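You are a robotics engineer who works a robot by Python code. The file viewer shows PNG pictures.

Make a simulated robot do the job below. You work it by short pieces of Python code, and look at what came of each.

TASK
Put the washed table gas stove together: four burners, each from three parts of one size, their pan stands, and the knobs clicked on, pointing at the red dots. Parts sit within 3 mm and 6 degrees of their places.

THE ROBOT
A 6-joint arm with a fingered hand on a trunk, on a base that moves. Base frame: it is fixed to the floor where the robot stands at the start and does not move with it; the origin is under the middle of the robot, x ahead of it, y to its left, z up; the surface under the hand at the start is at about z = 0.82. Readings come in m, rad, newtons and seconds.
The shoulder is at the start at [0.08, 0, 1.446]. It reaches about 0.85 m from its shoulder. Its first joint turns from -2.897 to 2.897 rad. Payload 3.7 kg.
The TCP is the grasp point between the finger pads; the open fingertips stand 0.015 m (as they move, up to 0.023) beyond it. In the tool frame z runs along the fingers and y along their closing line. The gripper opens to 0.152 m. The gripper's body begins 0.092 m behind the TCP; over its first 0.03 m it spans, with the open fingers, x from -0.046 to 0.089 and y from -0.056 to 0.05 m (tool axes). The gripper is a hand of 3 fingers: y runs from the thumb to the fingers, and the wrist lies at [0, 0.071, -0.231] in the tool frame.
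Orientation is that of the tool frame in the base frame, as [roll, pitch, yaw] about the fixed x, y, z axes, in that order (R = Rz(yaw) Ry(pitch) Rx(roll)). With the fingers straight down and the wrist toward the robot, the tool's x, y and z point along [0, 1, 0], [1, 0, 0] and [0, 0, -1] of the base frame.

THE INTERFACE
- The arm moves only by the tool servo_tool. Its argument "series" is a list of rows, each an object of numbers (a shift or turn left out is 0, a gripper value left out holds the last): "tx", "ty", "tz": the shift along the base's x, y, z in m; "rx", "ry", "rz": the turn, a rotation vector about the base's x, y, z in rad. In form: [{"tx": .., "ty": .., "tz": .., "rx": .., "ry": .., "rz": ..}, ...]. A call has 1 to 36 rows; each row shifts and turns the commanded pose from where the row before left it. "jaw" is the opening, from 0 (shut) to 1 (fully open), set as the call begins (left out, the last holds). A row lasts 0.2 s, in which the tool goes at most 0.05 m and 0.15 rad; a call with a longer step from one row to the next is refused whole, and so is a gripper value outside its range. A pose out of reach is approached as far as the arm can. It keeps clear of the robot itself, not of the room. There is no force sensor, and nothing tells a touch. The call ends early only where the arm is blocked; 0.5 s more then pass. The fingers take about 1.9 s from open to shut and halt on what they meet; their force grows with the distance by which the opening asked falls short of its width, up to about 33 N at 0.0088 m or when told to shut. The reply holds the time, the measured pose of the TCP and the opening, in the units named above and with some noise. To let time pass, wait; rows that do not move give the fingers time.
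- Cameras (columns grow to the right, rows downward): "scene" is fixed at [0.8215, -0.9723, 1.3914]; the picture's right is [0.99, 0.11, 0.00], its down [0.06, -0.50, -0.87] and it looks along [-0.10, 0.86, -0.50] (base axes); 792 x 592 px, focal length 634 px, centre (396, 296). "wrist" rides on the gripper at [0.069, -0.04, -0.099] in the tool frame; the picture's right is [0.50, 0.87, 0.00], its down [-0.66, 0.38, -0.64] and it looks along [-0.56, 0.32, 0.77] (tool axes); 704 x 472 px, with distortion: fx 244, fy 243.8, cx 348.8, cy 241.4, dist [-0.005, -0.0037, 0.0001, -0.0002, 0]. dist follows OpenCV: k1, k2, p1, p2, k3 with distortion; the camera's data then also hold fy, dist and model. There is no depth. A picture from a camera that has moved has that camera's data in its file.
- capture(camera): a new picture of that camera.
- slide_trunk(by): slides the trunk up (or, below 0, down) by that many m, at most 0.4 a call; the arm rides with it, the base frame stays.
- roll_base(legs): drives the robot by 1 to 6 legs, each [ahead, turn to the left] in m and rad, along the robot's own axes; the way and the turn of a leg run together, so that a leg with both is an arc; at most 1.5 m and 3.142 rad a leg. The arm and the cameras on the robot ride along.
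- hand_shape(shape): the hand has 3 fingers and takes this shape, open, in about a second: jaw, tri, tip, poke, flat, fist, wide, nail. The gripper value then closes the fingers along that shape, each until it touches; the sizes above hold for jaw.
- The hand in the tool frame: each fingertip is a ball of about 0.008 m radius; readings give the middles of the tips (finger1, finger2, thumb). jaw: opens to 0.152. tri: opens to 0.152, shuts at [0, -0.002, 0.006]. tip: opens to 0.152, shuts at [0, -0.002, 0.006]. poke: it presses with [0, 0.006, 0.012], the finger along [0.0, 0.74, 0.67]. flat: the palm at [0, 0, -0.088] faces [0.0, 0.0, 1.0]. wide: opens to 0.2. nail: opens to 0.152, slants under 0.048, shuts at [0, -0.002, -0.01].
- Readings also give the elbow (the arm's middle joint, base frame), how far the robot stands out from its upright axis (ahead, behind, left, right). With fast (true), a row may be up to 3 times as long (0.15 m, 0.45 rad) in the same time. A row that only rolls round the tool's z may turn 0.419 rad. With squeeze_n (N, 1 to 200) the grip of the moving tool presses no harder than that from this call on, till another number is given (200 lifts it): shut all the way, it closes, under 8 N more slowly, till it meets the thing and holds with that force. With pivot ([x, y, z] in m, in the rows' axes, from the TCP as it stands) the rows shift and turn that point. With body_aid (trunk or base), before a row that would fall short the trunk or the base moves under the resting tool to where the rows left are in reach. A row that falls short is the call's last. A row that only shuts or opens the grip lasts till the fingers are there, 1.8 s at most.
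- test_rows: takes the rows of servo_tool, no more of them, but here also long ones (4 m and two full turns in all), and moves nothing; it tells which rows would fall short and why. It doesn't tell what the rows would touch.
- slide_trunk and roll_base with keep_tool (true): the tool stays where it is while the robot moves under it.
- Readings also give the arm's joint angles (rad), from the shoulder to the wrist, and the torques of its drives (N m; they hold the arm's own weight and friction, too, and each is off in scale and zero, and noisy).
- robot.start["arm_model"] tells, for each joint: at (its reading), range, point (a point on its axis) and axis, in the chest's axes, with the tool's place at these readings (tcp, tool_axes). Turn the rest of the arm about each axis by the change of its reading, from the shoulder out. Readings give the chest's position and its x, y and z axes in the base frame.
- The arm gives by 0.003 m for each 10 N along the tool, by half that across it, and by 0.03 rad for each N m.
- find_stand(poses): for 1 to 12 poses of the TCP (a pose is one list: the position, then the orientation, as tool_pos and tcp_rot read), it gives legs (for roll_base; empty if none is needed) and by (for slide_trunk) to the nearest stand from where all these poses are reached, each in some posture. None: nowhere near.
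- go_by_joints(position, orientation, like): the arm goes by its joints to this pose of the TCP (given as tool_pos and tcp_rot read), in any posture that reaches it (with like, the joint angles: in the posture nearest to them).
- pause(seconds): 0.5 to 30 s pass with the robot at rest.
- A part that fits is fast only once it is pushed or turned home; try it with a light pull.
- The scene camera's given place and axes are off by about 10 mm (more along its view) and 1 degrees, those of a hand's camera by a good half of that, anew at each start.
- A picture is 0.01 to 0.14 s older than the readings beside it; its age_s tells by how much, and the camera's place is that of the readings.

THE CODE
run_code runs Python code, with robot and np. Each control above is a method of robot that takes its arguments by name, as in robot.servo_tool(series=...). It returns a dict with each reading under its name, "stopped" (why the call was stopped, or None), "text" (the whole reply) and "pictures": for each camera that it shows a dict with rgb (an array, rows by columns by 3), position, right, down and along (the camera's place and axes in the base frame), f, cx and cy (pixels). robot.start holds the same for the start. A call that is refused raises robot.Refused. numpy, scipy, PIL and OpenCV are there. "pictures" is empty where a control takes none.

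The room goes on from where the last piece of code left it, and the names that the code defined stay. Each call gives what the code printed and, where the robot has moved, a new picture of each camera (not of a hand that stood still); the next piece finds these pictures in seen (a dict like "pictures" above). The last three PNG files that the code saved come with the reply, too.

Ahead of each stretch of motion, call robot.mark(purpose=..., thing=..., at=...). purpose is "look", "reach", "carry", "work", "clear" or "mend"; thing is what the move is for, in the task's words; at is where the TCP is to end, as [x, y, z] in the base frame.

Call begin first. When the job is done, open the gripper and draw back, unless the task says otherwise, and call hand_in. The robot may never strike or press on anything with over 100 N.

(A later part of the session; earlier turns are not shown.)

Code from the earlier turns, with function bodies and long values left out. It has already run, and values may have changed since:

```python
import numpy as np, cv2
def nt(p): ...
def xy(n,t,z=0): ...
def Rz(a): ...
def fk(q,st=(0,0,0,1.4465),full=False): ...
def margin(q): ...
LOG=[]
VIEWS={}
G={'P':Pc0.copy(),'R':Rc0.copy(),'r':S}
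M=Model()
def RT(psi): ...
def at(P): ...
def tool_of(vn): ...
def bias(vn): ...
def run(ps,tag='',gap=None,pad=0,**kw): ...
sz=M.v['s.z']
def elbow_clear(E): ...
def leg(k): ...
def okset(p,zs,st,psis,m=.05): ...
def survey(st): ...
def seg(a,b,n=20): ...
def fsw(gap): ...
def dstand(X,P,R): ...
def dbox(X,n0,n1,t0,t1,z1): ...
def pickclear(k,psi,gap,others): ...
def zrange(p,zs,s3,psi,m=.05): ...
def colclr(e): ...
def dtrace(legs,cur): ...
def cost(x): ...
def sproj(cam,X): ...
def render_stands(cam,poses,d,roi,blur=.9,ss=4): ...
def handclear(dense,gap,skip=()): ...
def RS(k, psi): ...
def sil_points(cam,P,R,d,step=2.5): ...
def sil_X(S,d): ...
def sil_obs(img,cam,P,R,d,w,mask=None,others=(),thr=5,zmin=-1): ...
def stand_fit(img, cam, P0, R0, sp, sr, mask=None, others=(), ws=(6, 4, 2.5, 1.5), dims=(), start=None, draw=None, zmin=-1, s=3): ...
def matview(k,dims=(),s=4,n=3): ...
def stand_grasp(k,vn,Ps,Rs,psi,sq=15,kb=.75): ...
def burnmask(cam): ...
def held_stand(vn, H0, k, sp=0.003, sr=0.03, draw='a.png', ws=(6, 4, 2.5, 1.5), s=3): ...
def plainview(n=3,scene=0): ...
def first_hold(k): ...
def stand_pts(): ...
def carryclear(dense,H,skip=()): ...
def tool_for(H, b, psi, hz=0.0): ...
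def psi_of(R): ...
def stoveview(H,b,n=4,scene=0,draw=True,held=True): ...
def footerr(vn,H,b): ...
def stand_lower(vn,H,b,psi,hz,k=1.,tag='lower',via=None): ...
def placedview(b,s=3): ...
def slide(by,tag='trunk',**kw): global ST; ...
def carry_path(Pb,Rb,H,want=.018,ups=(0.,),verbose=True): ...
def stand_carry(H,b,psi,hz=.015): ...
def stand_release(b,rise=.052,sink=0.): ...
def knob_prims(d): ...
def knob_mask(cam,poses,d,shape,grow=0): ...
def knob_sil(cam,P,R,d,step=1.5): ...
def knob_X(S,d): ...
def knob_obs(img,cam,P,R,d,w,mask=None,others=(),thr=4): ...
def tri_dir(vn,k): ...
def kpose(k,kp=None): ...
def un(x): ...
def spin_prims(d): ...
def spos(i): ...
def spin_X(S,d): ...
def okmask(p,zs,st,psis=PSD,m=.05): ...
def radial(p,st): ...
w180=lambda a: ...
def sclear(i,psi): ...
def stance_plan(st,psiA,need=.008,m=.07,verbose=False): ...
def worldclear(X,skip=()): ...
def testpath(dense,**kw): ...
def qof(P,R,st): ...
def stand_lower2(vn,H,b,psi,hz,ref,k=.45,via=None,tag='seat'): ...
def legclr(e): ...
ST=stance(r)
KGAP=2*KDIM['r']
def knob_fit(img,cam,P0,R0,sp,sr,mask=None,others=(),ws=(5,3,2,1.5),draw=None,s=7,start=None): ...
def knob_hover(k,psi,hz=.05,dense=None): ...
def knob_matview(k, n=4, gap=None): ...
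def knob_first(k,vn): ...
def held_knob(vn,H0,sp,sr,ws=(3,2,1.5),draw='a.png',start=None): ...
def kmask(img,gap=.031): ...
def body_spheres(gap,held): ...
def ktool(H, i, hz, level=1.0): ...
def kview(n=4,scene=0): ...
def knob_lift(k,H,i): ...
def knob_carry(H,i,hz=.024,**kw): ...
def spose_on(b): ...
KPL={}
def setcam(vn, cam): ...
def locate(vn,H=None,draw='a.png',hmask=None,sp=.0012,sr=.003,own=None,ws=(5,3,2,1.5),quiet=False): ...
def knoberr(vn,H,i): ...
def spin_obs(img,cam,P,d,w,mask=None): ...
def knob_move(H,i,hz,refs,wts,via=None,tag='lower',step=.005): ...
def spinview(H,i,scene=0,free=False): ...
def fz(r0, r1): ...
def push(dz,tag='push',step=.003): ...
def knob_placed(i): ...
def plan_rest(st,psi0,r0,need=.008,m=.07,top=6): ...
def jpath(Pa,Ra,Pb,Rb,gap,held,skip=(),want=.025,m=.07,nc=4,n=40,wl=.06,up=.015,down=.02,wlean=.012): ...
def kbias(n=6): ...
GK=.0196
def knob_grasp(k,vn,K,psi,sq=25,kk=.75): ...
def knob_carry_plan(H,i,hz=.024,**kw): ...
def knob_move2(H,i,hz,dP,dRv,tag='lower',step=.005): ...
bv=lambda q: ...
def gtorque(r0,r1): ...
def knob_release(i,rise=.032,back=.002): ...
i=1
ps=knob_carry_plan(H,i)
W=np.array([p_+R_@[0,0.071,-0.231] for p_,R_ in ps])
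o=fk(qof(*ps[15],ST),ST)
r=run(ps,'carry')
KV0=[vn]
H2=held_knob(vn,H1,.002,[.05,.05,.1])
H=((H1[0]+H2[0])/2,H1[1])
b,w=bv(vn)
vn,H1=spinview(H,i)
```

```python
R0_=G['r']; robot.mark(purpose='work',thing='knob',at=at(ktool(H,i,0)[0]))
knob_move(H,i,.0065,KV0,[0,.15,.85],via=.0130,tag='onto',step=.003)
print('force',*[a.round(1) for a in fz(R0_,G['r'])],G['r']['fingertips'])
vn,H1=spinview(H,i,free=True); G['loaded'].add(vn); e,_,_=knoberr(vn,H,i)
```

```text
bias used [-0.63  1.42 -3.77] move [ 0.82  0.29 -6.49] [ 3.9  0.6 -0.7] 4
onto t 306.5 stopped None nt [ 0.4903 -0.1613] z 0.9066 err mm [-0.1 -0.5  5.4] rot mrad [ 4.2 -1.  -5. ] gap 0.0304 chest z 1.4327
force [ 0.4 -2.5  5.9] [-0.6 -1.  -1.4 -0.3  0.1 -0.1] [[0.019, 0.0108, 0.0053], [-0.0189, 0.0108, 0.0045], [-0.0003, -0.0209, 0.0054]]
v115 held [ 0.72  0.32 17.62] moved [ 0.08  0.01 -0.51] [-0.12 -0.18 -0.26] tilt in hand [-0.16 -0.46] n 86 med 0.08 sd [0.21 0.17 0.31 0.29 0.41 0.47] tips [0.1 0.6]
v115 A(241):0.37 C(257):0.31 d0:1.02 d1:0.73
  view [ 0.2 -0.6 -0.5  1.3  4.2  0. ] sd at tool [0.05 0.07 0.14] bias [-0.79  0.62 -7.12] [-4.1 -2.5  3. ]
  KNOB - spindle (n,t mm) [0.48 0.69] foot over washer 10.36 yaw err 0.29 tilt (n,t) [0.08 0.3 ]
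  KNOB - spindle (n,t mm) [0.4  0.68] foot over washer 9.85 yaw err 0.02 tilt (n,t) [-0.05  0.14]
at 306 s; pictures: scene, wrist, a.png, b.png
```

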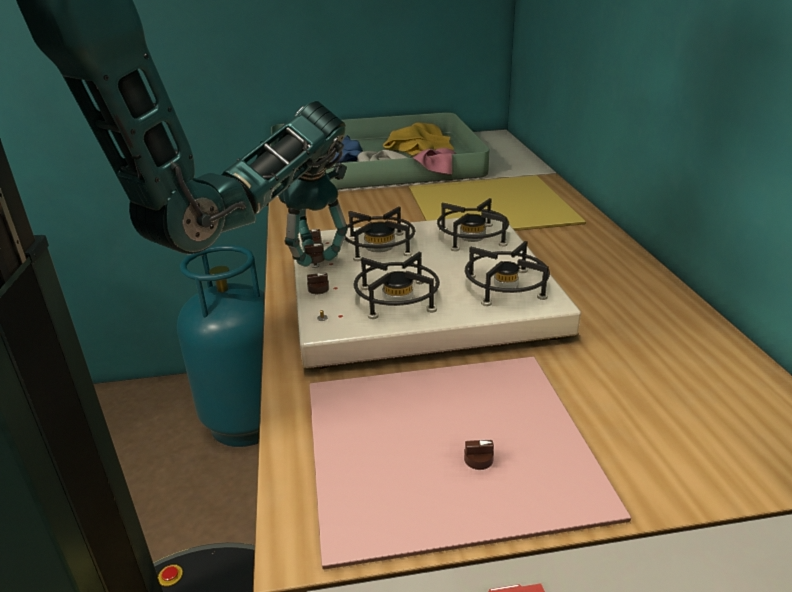

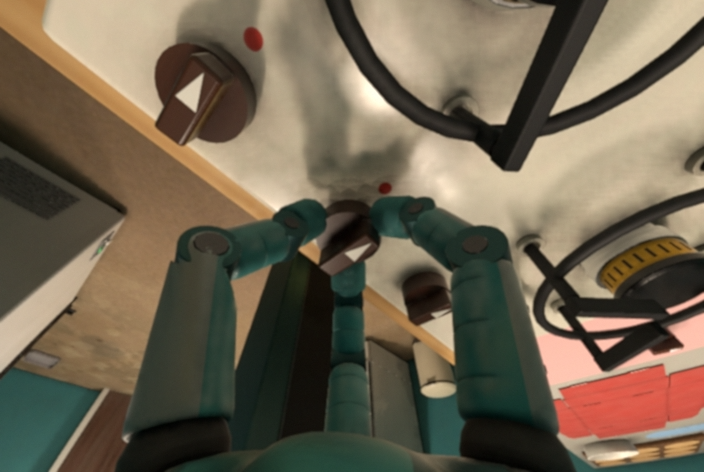

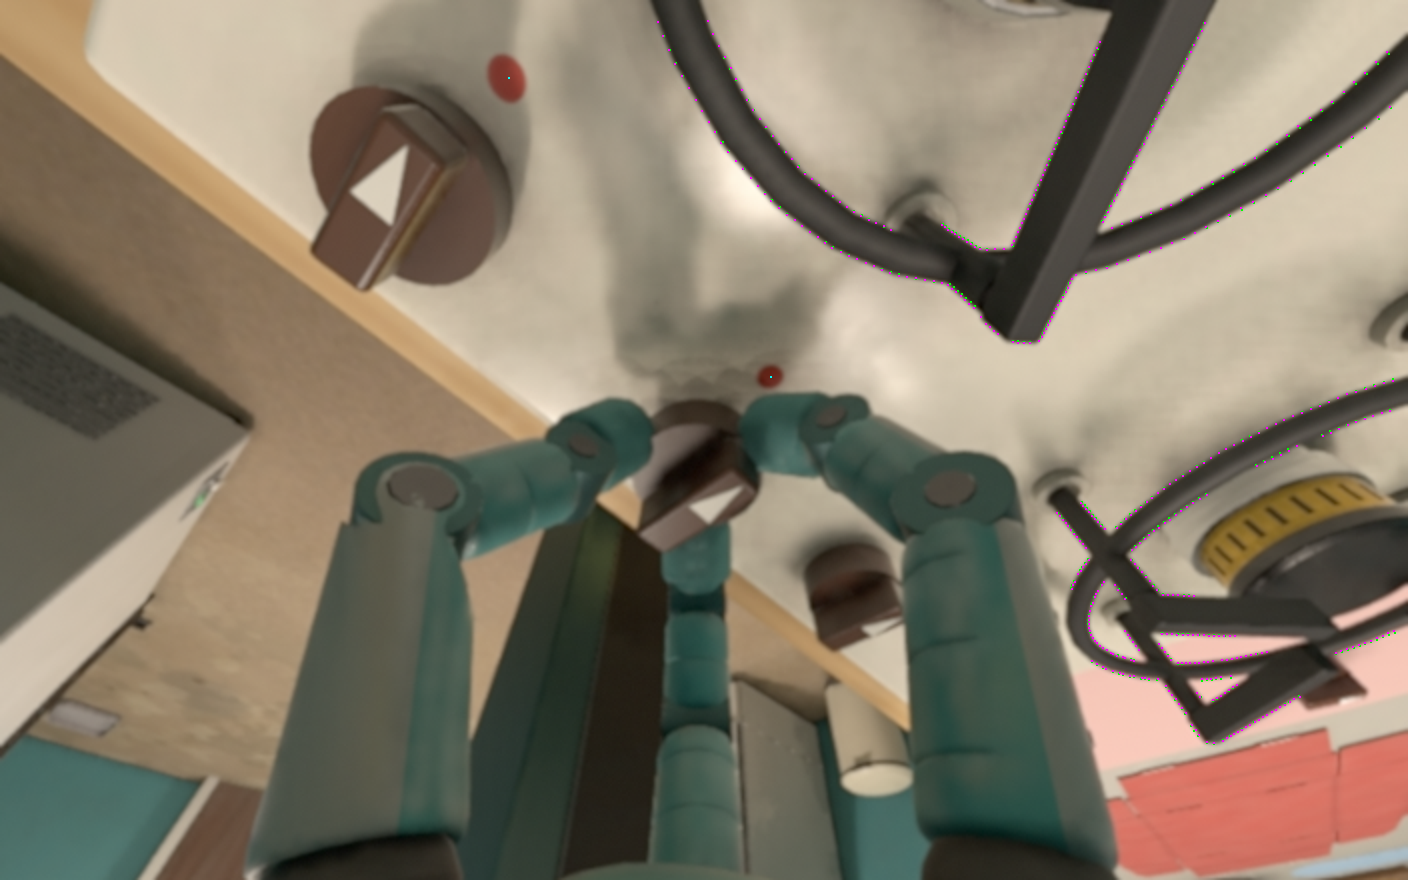

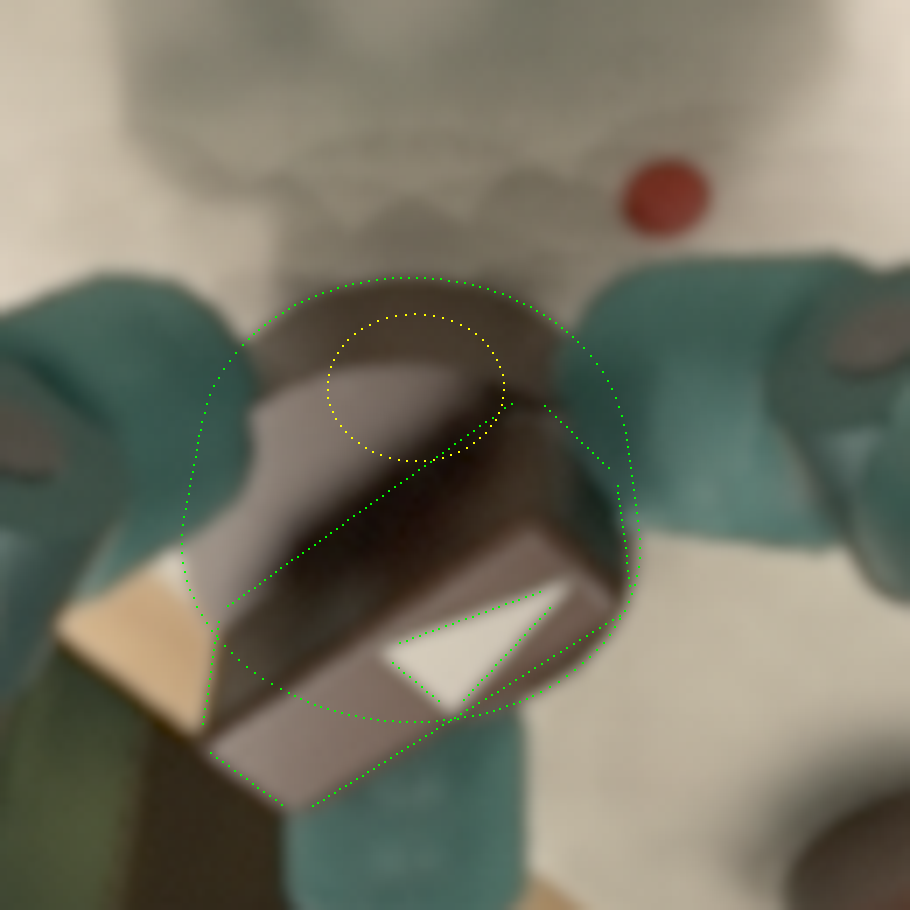

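```python
for L in LOG[-34:]: print(L if isinstance(L,str) else (L[0] if isinstance(L,(tuple,list)) else type(L)),end=' | ')
print(); print({j:((nt(KPL[j][0]-spos(j))*1e3).round(2),round((KPL[j][0][2]-sz)*1e3,2)) for j in KPL})
print([(q,np.round(nt(tool_of(q)[0]),4).tolist(),round(tool_of(q)[0][2]-sz,4),round(psi_of(tool_of(q)[1]))) for q in VIEWS if q[0]=='v' and q[1:].isdigit() and int(q[1:])>=84 and q in M.cams])
```

```text
hover | down | shut | lift | carry | lower | lower | onto | push | push | pull | release | hover | down | shut | lift | carry | lower | onto | push | pull | pull | push | ease | pull | release | hover | down | shut | lift | carry | lower | trim | onto | 
{0: (array([-0.06,  0.08]), np.float64(0.97)), 2: (array([-0.25,  0.39]), np.float64(1.16))}
[('v84', [0.6141, -0.105], np.float64(0.0338), 93), ('v85', [0.6126, -0.1066], np.float64(0.1133), 93), ('v86', [0.6123, -0.543], np.float64(-0.0007), 70), ('v87', [0.6114, -0.5467], np.float64(-0.0338), 70), ('v89', [0.4866, -0.0749], np.float64(0.043), -30), ('v90', [0.4902, -0.0734], np.float64(0.0349), -30), ('v91', [0.488, -0.073], np.float64(0.0324), -30), ('v92', [0.4882, -0.0724], np.float64(0.0272), -30), ('v93', [0.4883, -0.0722], np.float64(0.02), -30), ('v94', [0.4879, -0.0726], np.float64(0.0184), -30), ('v95', [0.4879, -0.0729], np.float64(0.0189), -30), ('v96', [0.4871, -0.0724], np.float64(0.0525), -30), ('v97', [0.6748, -0.6991], np.float64(-0.0002), 57), ('v98', [0.6721, -0.6966], np.float64(-0.0321), 57), ('v100', [0.495, -0.25], np.float64(0.0457), -174), ('v101', [0.4944, -0.2517], np.float64(0.0336), -174), ('v102', [0.4932, -0.2515], np.float64(0.0276), -173), ('v103', [0.4937, -0.251], np.float64(0.0195), -173), ('v104', [0.4937, -0.2513], np.float64(0.0204), -173), ('v105', [0.4931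, -0.2517], np.float64(0.0247), -173), ('v106', [0.4936, -0.2512], np.float64(0.0197), -173), ('v107', [0.4934, -0.2522], np.float64(0.0245), -173), ('v108', [0.4924, -0.253], np.float64(0.0531), -173), ('v109', [0.5949, -0.6323], np.float64(-0.0017), 100), ('v110', [0.5927, -0.6329], np.float64(-0.0335), 100), ('v112', [0.4903, -0.1626], np.float64(0.0433), -72), ('v113', [0.4924, -0.1643], np.float64(0.0351), -71), ('v114', [0.4897, -0.1624], np.float64(0.0329), -71), ('v115', [0.4912, -0.1617], np.float64(0.0299), -71)]
at 306 s; pictures: none, as the robot has not moved
```

```python
import io,contextlib
def refit(q,ii):
    Pt,Rt=tool_of(q); P=spos(ii)*[1,1,0]+[0,0,Pt[2]-.019]; H0=(Rt.T@(P-Pt),Rt.T@Rz(M.v['s.a']))
    with contextlib.redirect_stdout(io.StringIO()):
        Hh=held_knob(q,H0,.002,[.05,.05,.1],ws=(7,5,3,2,1.5),draw=None)
    T=np.array(VIEWS[q]['read']['fingertips']); cen=np.linalg.solve(np.c_[2*T[:,:2],np.ones(3)],(T[:,:2]**2).sum(1))[:2]
    e=Pt+Rt@Hh[0]-spos(ii); et=Pt+Rt@np.r_[cen,.005]-spos(ii); Rk=Rt@Hh[1]
    print(q,ii,'fit',(nt(e)*1e3).round(2),'foot %.2f'%(e[2]*1e3),'tips',(nt(et)*1e3).round(2),'H',(Hh[0]*1e3).round(2),'cen',(cen*1e3).round(1),'tilt',np.degrees(nt(Rk[:,2])).round(1),'bias',(bias(q)[0]*1e3).round(1))
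print([nt(spos(j)).round(4) for j in range(4)],spos(0)[2]-sz)
for q in range(89,96): refit('v%d'%q,0)
for q in range(100,108): refit('v%d'%q,2)
for q in range(112,116): refit('v%d'%q,1)
for q in ('v113','v114','v115'):
    p=VIEWS[q]; cam=M.cam(q)
    for j in (0,2):
        P,R,inf=knob_fit(p['f32'],cam,KPL[j][0],KPL[j][1],[.003,.003,.0002],[.004,.004,.1],p['mask']); print(q,'knob',j,(nt(P-spos(j))*1e3).round(2),'%.2f'%((P[2]-sz)*1e3),inf['n'],'%.2f'%inf['med'])
```

```text
[array([ 0.4912, -0.0726]), array([ 0.4914, -0.1624]), array([ 0.4916, -0.2522]), array([ 0.4918, -0.3421])] -3.8683528209570994e-06
v89 0 fit [-1.26 -1.98] foot 24.79 tips [-2.27 -2.37] H [ 1.51  2.09 18.36] cen [1.  1.8] tilt [-1. -1.] bias [ 0.9  1.  -2.9]
v90 0 fit [ 2.29 -0.43] foot 16.69 tips [ 1.27 -0.86] H [ 1.64  2.06 18.31] cen [1.  1.8] tilt [-1.3 -0.8] bias [-1.   0.7 -3.1]
v91 0 fit [ 0.09 -0.17] foot 14.23 tips [-0.92 -0.5 ] H [ 1.54  2.09 18.33] cen [1.  1.8] tilt [-1.3 -0.7] bias [-0.3  0.8 -3. ]
v92 0 fit [0.33 0.51] foot 8.97 tips [-0.69  0.16] H [ 1.57  2.09 18.35] cen [1.  1.8] tilt [-1.4 -0.8] bias [-0.1  0.2 -3.7]
v93 0 fit [0.34 0.6 ] foot 1.91 tips [-0.58  0.32] H [ 1.5   2.08 18.18] cen [1.1 1.9] tilt [-1.3 -0.5] bias [-0.2  0.  -4.2]
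v94 0 fit [-0.13  0.24] foot 1.24 tips [-0.95 -0.07] H [ 1.5   2.04 17.24] cen [1.1 1.9] tilt [-0.1 -0.3] bias [ 0.1  0.5 -7.1]
v95 0 fit [0.06 0.17] foot 0.90 tips [-0.92 -0.31] H [ 1.74  2.03 18.15] cen [1.1 1.9] tilt [-0.3 -0.4] bias [-0.   0.7 -0.9]
v100 2 fit [1.35 1.13] foot 26.72 tips [0.82 1.51] H [ 0.17  2.17 18.97] cen [0.2 2.7] tilt [-1.   1.1] bias [-0.9 -1.4 -4.8]
v101 2 fit [ 0.73 -0.38] foot 14.60 tips [ 0.13 -0.08] H [ 0.28  1.99 19.04] cen [0.2 2.7] tilt [-0.9  0.7] bias [-1.3 -0.6 -3.6]
v102 2 fit [-0.3  -0.18] foot 8.76 tips [-1.16 -0.12] H [ 0.28  1.84 18.83] cen [0.4 2.8] tilt [-0.9  0.5] bias [-0.8 -0.5 -4.3]
v103 2 fit [-0.1   0.43] foot 1.44 tips [-0.62  0.42] H [ 0.24  2.26 18.03] cen [0.4 2.8] tilt [ 0.2 -0.2] bias [-1.2 -1.1 -8.1]
v104 2 fit [-0.11  0.39] foot 1.47 tips [-0.59  0.15] H [-0.03  2.18 18.99] cen [0.4 2.8] tilt [ 0.3 -0.1] bias [-1.3 -0.9 -1.3]
v105 2 fit [-0.35 -0.25] foot 5.90 tips [-1.25 -0.27] H [ 0.25  1.83 18.83] cen [0.4 2.8] tilt [-0.3  0.4] bias [-0.8 -0.3 -2.5]
v106 2 fit [-0.1   0.39] foot 1.46 tips [-0.69  0.25] H [ 0.13  2.17 18.25] cen [0.4 2.8] tilt [ 0.3 -0.1] bias [-1.2 -0.9 -8.3]
v107 2 fit [-0.2   0.37] foot 1.47 tips [0.78 0.46] H [-1.    1.84 23.05] cen [-0.6  1. ] tilt [ 0.6 -0. ] bias [-1.3  0.1 -3.1]
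v112 1 fit [-0.55  0.24] foot 25.19 tips [-0.89 -0.6 ] H [ 0.67  0.3  18.12] cen [0.1 0.6] tilt [ 0.2 -1.5] bias [ 0.4 -0.1 -3.5]
v113 1 fit [ 1.72 -1.75] foot 17.11 tips [ 1.2  -2.46] H [ 0.8   0.23 18.  ] cen [0.1 0.6] tilt [-0.2 -0.4] bias [-1.8  1.3 -4.4]
v114 1 fit [-0.89  0.06] foot 14.94 tips [-1.43 -0.54] H [ 0.87  0.24 17.98] cen [0.1 0.6] tilt [-0.2  0.1] bias [-0.4  1.4 -3.7]
v115 1 fit [0.47 0.67] foot 12.24 tips [0.03 0.19] H [ 0.7   0.34 17.65] cen [0.1 0.6] tilt [0.1 0.3] bias [-0.8  0.6 -7.1]
v113 knob 0 [-0.29  0.18] 1.41 228 0.10
v113 knob 2 [ 0.09 -0.23] 1.11 68 0.13
v114 knob 0 [-0.32  0.18] 1.45 232 0.11
v114 knob 2 [ 0.11 -0.22] 1.16 56 0.08
v115 knob 0 [-0.27  0.13] 1.41 231 0.11
v115 knob 2 [ 0.15 -0.19] 1.16 67 0.12
at 306 s; pictures: none, as the robot has not moved
```

```python
P_=G['P'].copy(); s=np.r_[xy(np.array([-.00055,-.0005]))[:2],0] if False else np.array([-.00055,-.0005,0])
r=run([(P_+s*.6+[0,0,.002],G['R'].copy()),(P_+s+[0,0,.002],G['R'].copy()),(P_+s,G['R'].copy())],'onto')
print('force',*[a.round(1) for a in fz(R0_,G['r'])],G['r']['fingertips'])
vn,H1=spinview(H,i,free=True); G['loaded'].add(vn); e,_,_=knoberr(vn,H,i)
```

```text
onto t 307.6 stopped None nt [ 0.4894 -0.1621] z 0.9039 err mm [-0.3 -1.1  2.7] rot mrad [ 8.6 -0.2 -4. ] gap 0.0304 chest z 1.4348
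force [ 0.2 -1.   0.4] [-0.2  0.3  0.   0.1  0.1 -0. ] [[0.019, 0.0108, 0.0053], [-0.0189, 0.0108, 0.0045], [0.0004, -0.0225, 0.0053]]
v116 held [ 0.85  0.15 17.92] moved [ 0.21 -0.16 -0.21] [ 0.18  0.27 -0.11] tilt in hand [-0.61 -0.16] n 87 med 0.08 sd [0.24 0.18 0.33 0.29 0.41 0.48] tips [ 0.  -0.5]
v116 A(228):0.39 C(255):0.27 d0:1.25
  view [-0.9  0.1 -0.9 -0.9  3.5  1.8] sd at tool [0.08 0.12 0.17] bias [-0.5   0.76 -3.92] [-9.9 -3.1  3.6]
  KNOB - spindle (n,t mm) [-0.42  0.64] foot over washer 6.87 yaw err 0.10 tilt (n,t) [-0.31 -0.46]
  KNOB - spindle (n,t mm) [-0.56  0.42] foot over washer 6.65 yaw err -0.01 tilt (n,t) [-0.11 -0.19]
at 308 s; pictures: scene, wrist, a.png, b.png
```

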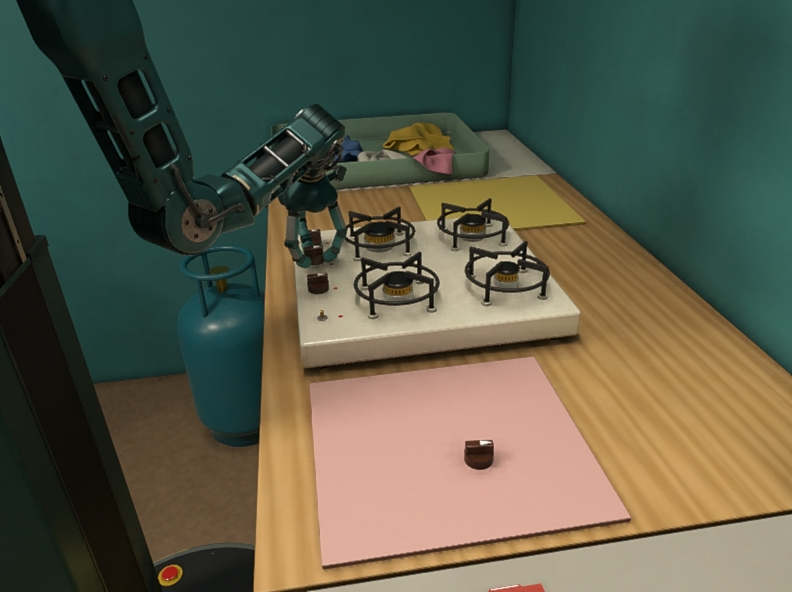

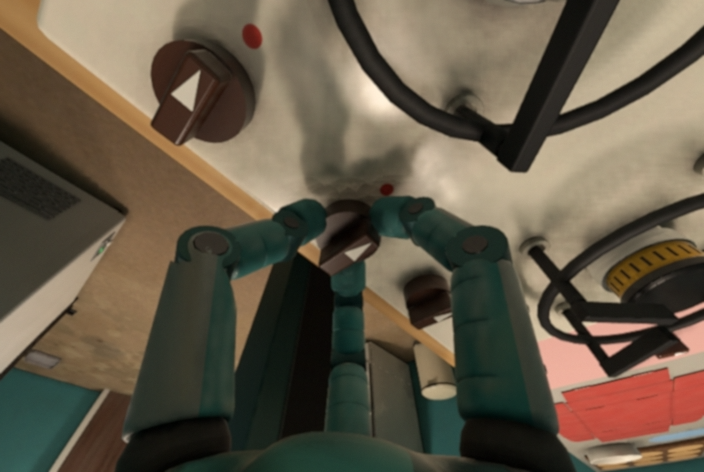

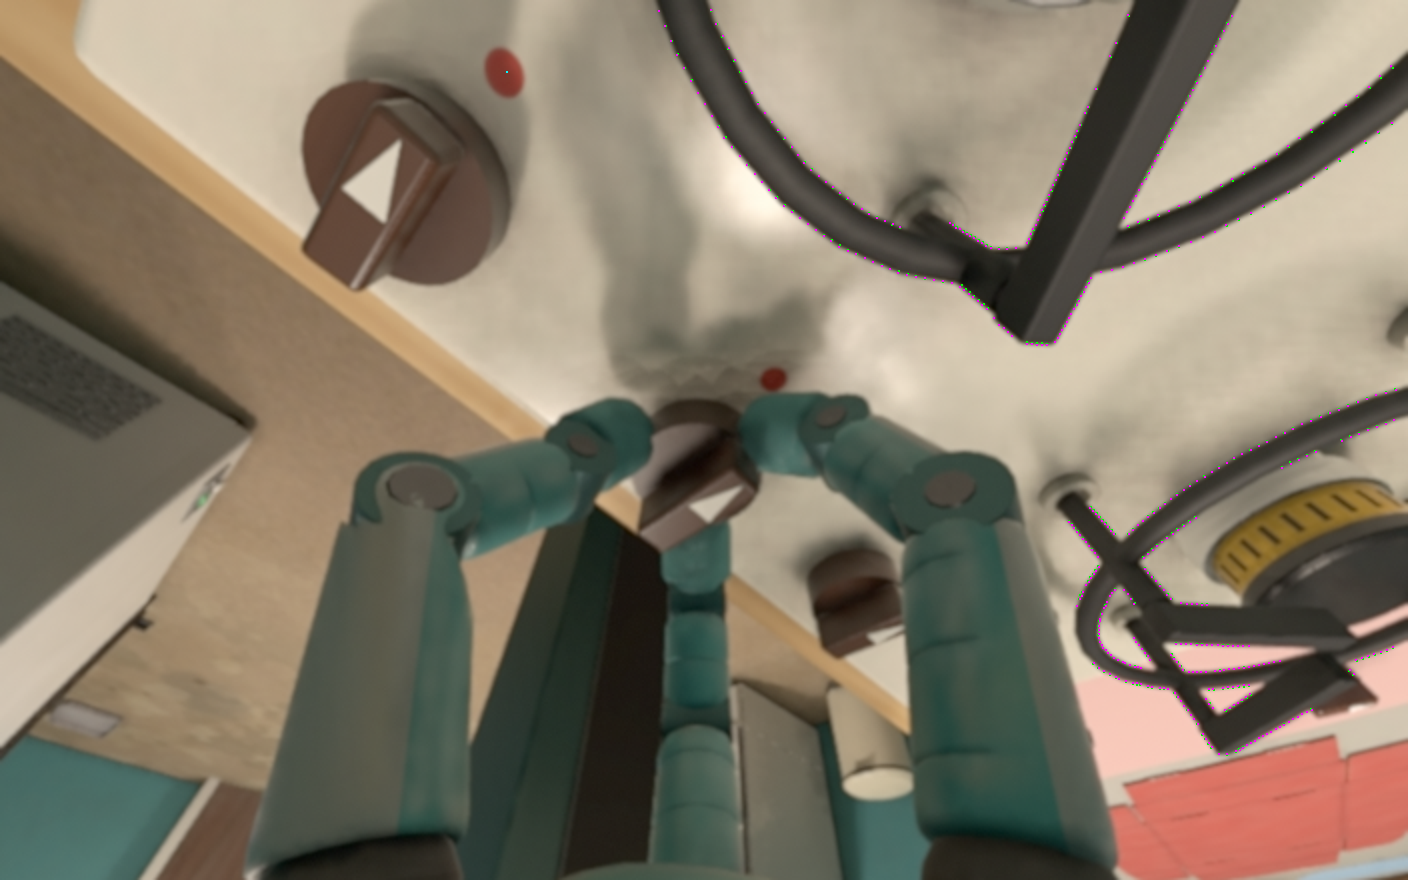

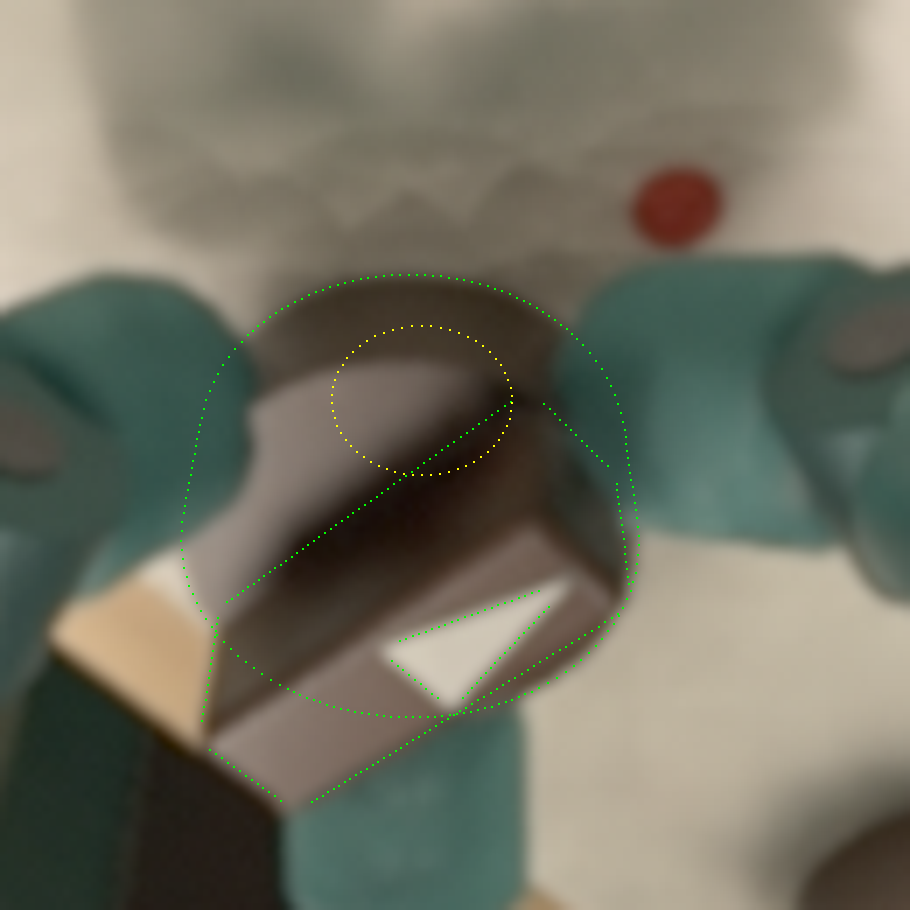

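```python
push(-(e[2]+.0052))
vn,H1=spinview(H,i,free=True); G['loaded'].add(vn); e,_,_=knoberr(vn,H,i)
```

```text
push t 308.9 stopped None nt [ 0.4903 -0.1622] z 0.8976 err mm [ 0.6 -0.9  8.3] rot mrad [12.6 -2.3 -3. ] gap 0.0311 chest z 1.4331
   force [ 2.6 -3.3  9.9] [-1.5 -2.7 -2.6 -0.1  0.   0.1] [[0.019, 0.0108, 0.0053], [-0.0189, 0.0108, 0.0045], [0.0001, -0.0206, 0.0054]]
v117 held [ 0.87  0.2  17.06] moved [ 0.23 -0.11 -1.07] [ 0.36 -0.63 -0.39] tilt in hand [0.28 0.02] n 93 med 0.09 sd [0.27 0.17 0.29 0.29 0.37 0.45] tips [0.1 0.8]
v117 A(195):0.33 C(260):0.31 d0:1.29
  view [-1.4 -0.4 -0.6  1.9  3.7  0.9] sd at tool [0.08 0.11 0.16] bias [-0.79  1.07 -7.61] [-14.1  -0.7   3.7]
  KNOB - spindle (n,t mm) [-0.13  0.27] foot over washer -0.44 yaw err 0.38 tilt (n,t) [ 0.39 -0.52]
  KNOB - spindle (n,t mm) [-0.31  0.1 ] foot over washer -1.51 yaw err -0.02 tilt (n,t) [-0.32 -0.38]
at 309 s; pictures: scene, wrist, a.png, b.png
```

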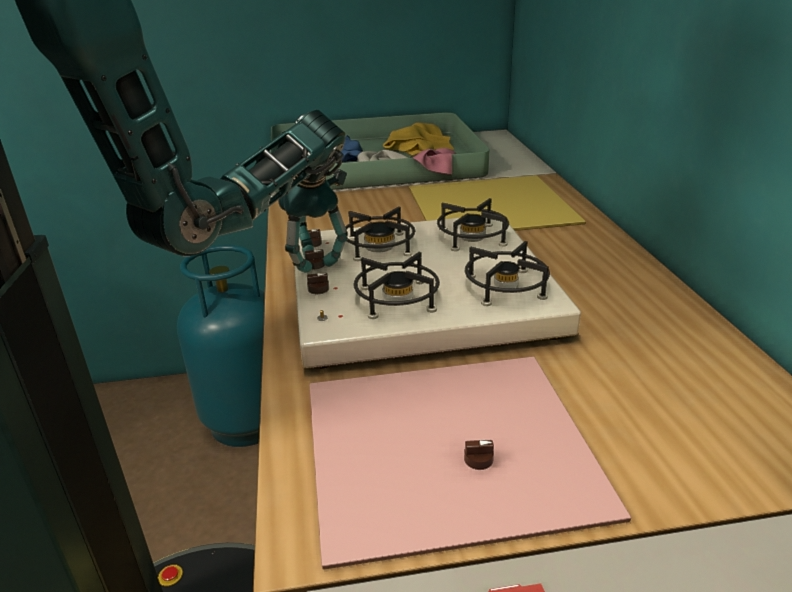

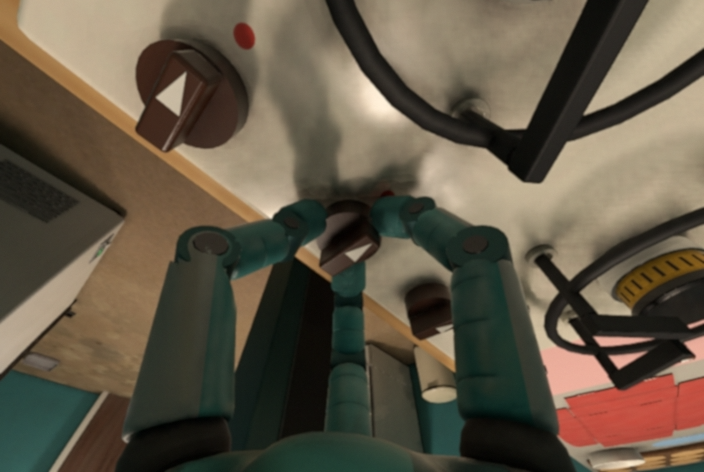

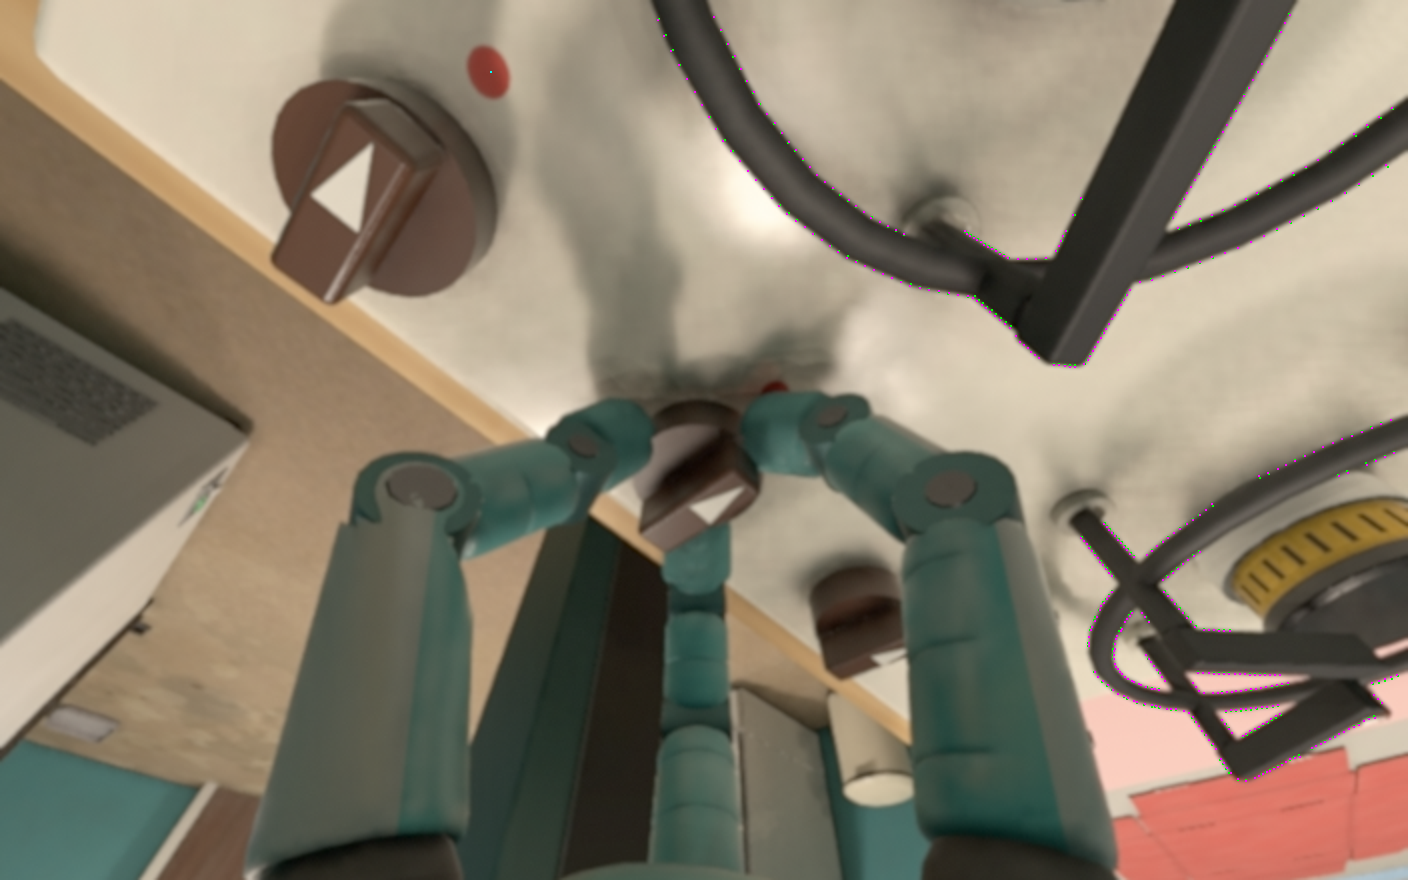

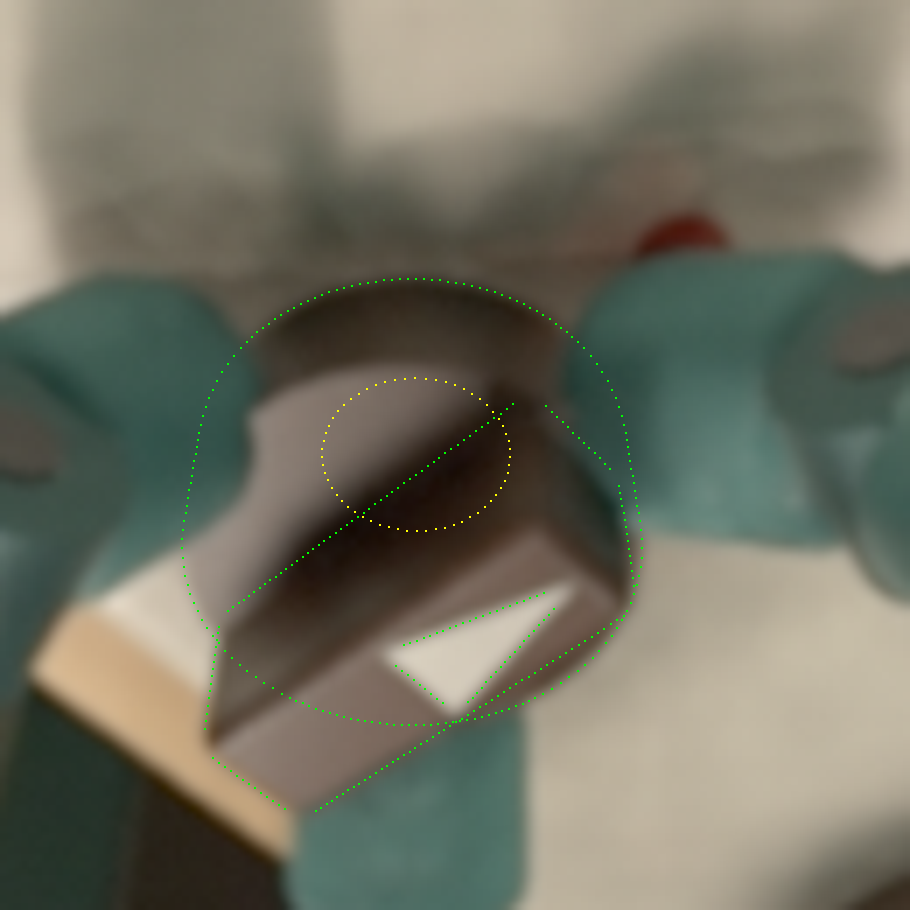

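```python
push(.005,'ease')
P_=G['P'].copy()
r=run([(P_+[0,0,z],G['R'].copy()) for z in (0,0,.0015,.003,.0045)],'pull',gap=0,squeeze_n=1.2); print(r['fingertips'],*[a.round(1) for a in fz(R0_,r)])
Hs=(H[0]+[0,0,.004],H[1])
vn,H1=spinview(Hs,i,free=True); G['loaded'].add(vn); refit(vn,i)
```

```text
ease t 309.8 stopped None nt [ 0.4899 -0.1631] z 0.8978 err mm [ 0.5 -1.9  3.5] rot mrad [10.  -0.5 -4. ] gap 0.0309 chest z 1.4337
   force [ 0.3 -3.5  2.2] [-0.5  1.3 -0.5  0.2  0.   0.1] [[0.0199, 0.0107, 0.0061], [-0.0189, 0.0108, 0.0045], [0.0005, -0.0221, 0.0051]]
pull t 311.3 stopped None nt [ 0.4901 -0.1622] z 0.9011 err mm [ 0.5 -1.   2.3] rot mrad [10.  -0.5 -4. ] gap 0.0299 chest z 1.4338
[[0.0211, 0.0127, 0.0068], [-0.0207, 0.0123, 0.0057], [0.0002, -0.0236, 0.006]] [-0.7 -2.4 -2.3] [-0.1  2.5  0.8  0.2  0.2  0. ]
v118 held [ 0.71  0.34 21.58] moved [ 0.07  0.03 -0.55] [ 0.61 -0.33 -0.46] tilt in hand [-0.01  0.27] n 96 med 0.10 sd [0.25 0.16 0.29 0.29 0.37 0.45] tips [0.3 0.5]
v118 A(210):0.35 C(254):0.31 d0:1.38
  view [-0.1 -0.  -1.   0.1  3.7  1.7] sd at tool [0.08 0.12 0.17] bias [-0.86  0.86 -2.59] [-9.2 -3.5  3.3]
  KNOB - spindle (n,t mm) [-0.21  0.23] foot over washer -0.48 yaw err 0.47 tilt (n,t) [ 0.43 -0.63]
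v118 1 fit [-0.14  0.29] foot 1.54 tips [-0.43 -0.16] H [ 0.8   0.3  21.48] cen [0.3 0.5] tilt [ 0.4 -0.6] bias [-0.9  0.9 -2.6]
at 311 s; pictures: scene, wrist, a.png, b.png
```

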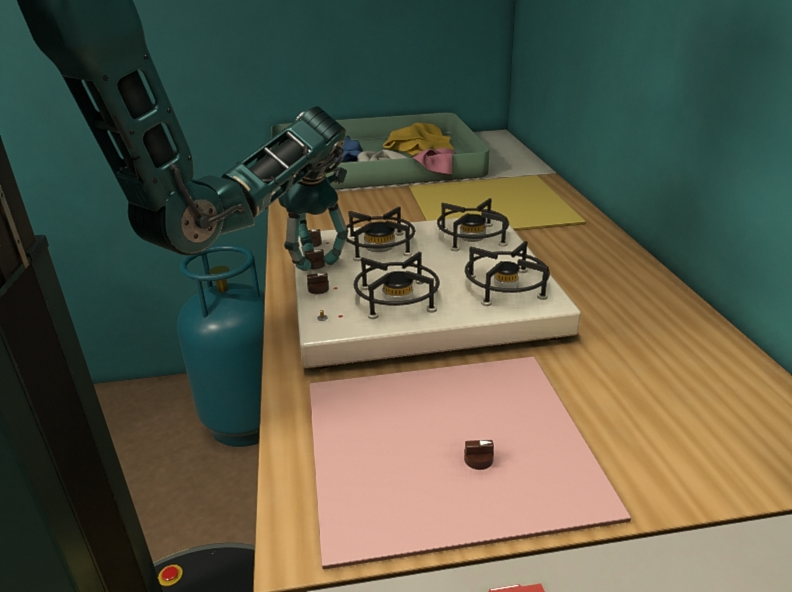

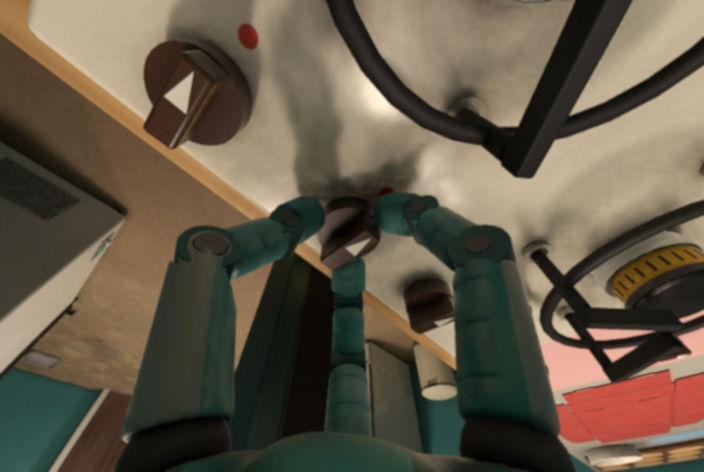

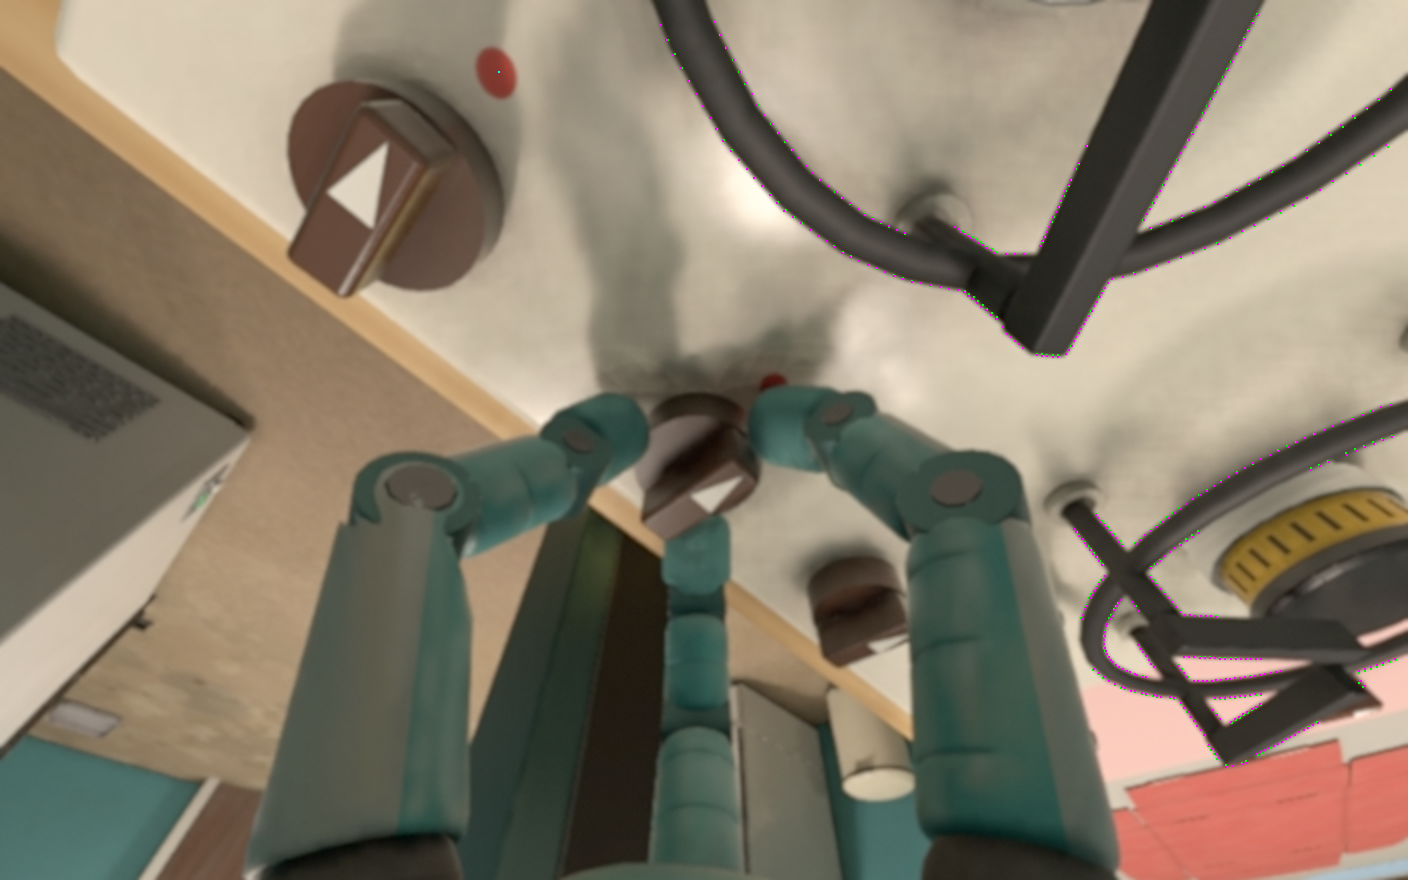

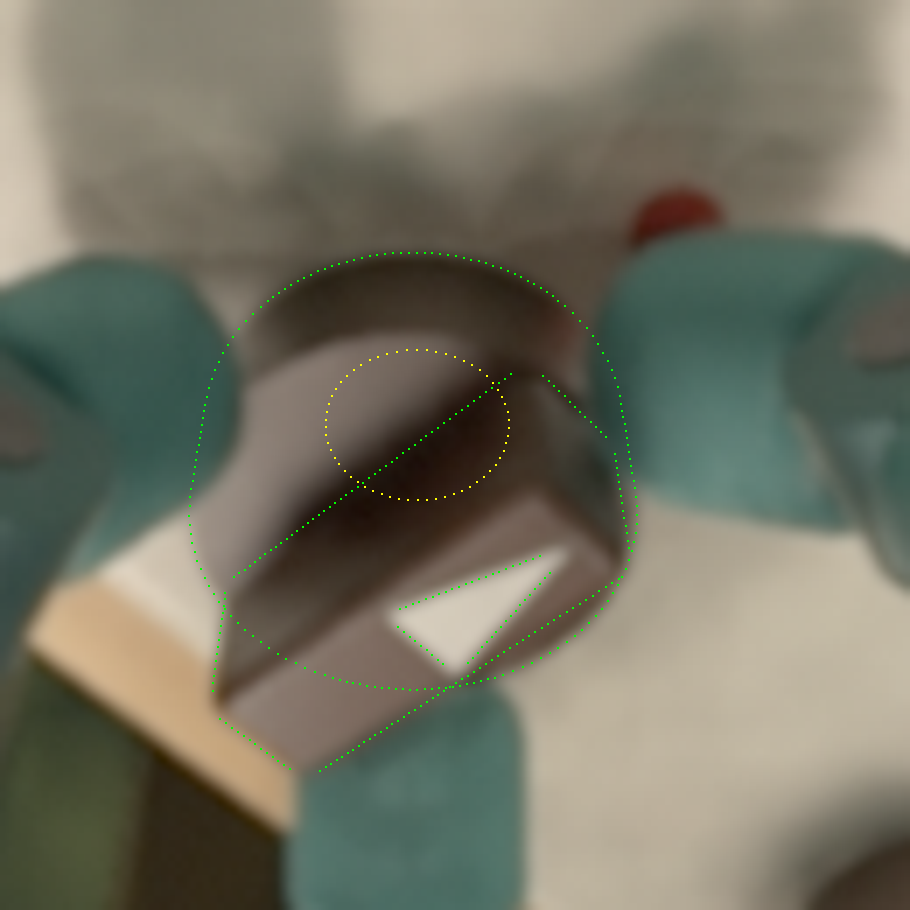

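```python
r=knob_release(1,rise=.029,back=0)
vn=knob_placed(1)
k='k3'; i=3
for ps_ in (-80,-85,-90,-95,-100,-105,-110):
    P_,R_=kpose(k); Rt=RT(ps_); Pt=P_+[0,0,GK]; H_=(Rt.T@(P_-Pt),Rt.T@R_); Pk,Rk=ktool(H_,i,0)
    try: print(ps_,'pick',margin(qof(Pt,Rt,ST)).min().round(2),margin(qof(Pt+[0,0,.03],Rt,ST)).min().round(2),'place psi %.0f'%psi_of(Rk),margin(qof(Pk,Rk,ST)).min().round(2),margin(qof(Pk+[0,0,.03],Rk,ST)).min().round(2),'clear',(handclear([(Pk+[0,0,.015],Rk),(Pk+[0,0,.03],Rk)],KGAP+.014)*1e3).round())
    except Exception as ex: print(ps_,ex)
```

```text
(np.float64(0.41), np.float64(0.45))
release t 313.9 stopped None nt [ 0.4909 -0.1623] z 0.9305 err mm [ 1.2 -0.8  2.7] rot mrad [10.6 -1.3 -4. ] gap 0.048 chest z 1.4338
[[0.0286, 0.016, 0.0064], [-0.0295, 0.0172, 0.0066], [0.0003, -0.0332, 0.0068]]
v119 A(244):0.31 C(138):0.31 d0:0.89 d1:0.62
  view [-0.9 -0.1  0.2  2.2  2.5  3.2] sd at tool [0.05 0.07 0.18] bias [-1.6   1.58 -3.6 ] [-11.8  -2.    2.2]
knob 1 off (n,t) [-0.14  0.09] foot over stove 1.18 yaw 0.25 tilt [ 0.1 -0.8] n 91 med 0.10
-80 pick 0.18 0.05 place psi -72 0.14 0.06 clear [11. 18.]
-85 pick 0.21 0.08 place psi -77 0.18 0.11 clear [12. 19.]
-90 pick 0.23 0.12 place psi -82 0.16 0.17 clear [14. 20.]
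-95 pick 0.26 0.15 place psi -87 0.14 0.16 clear [14. 23.]
-100 pick 0.29 0.19 place psi -92 0.12 0.14 clear [14. 26.]
-105 pick 0.33 0.23 place psi -97 0.11 0.12 clear [14. 29.]
-110 pick 0.37 0.27 place psi -102 0.09 0.11 clear [14. 29.]
at 314 s; pictures: scene, wrist, b.png, a.png
```

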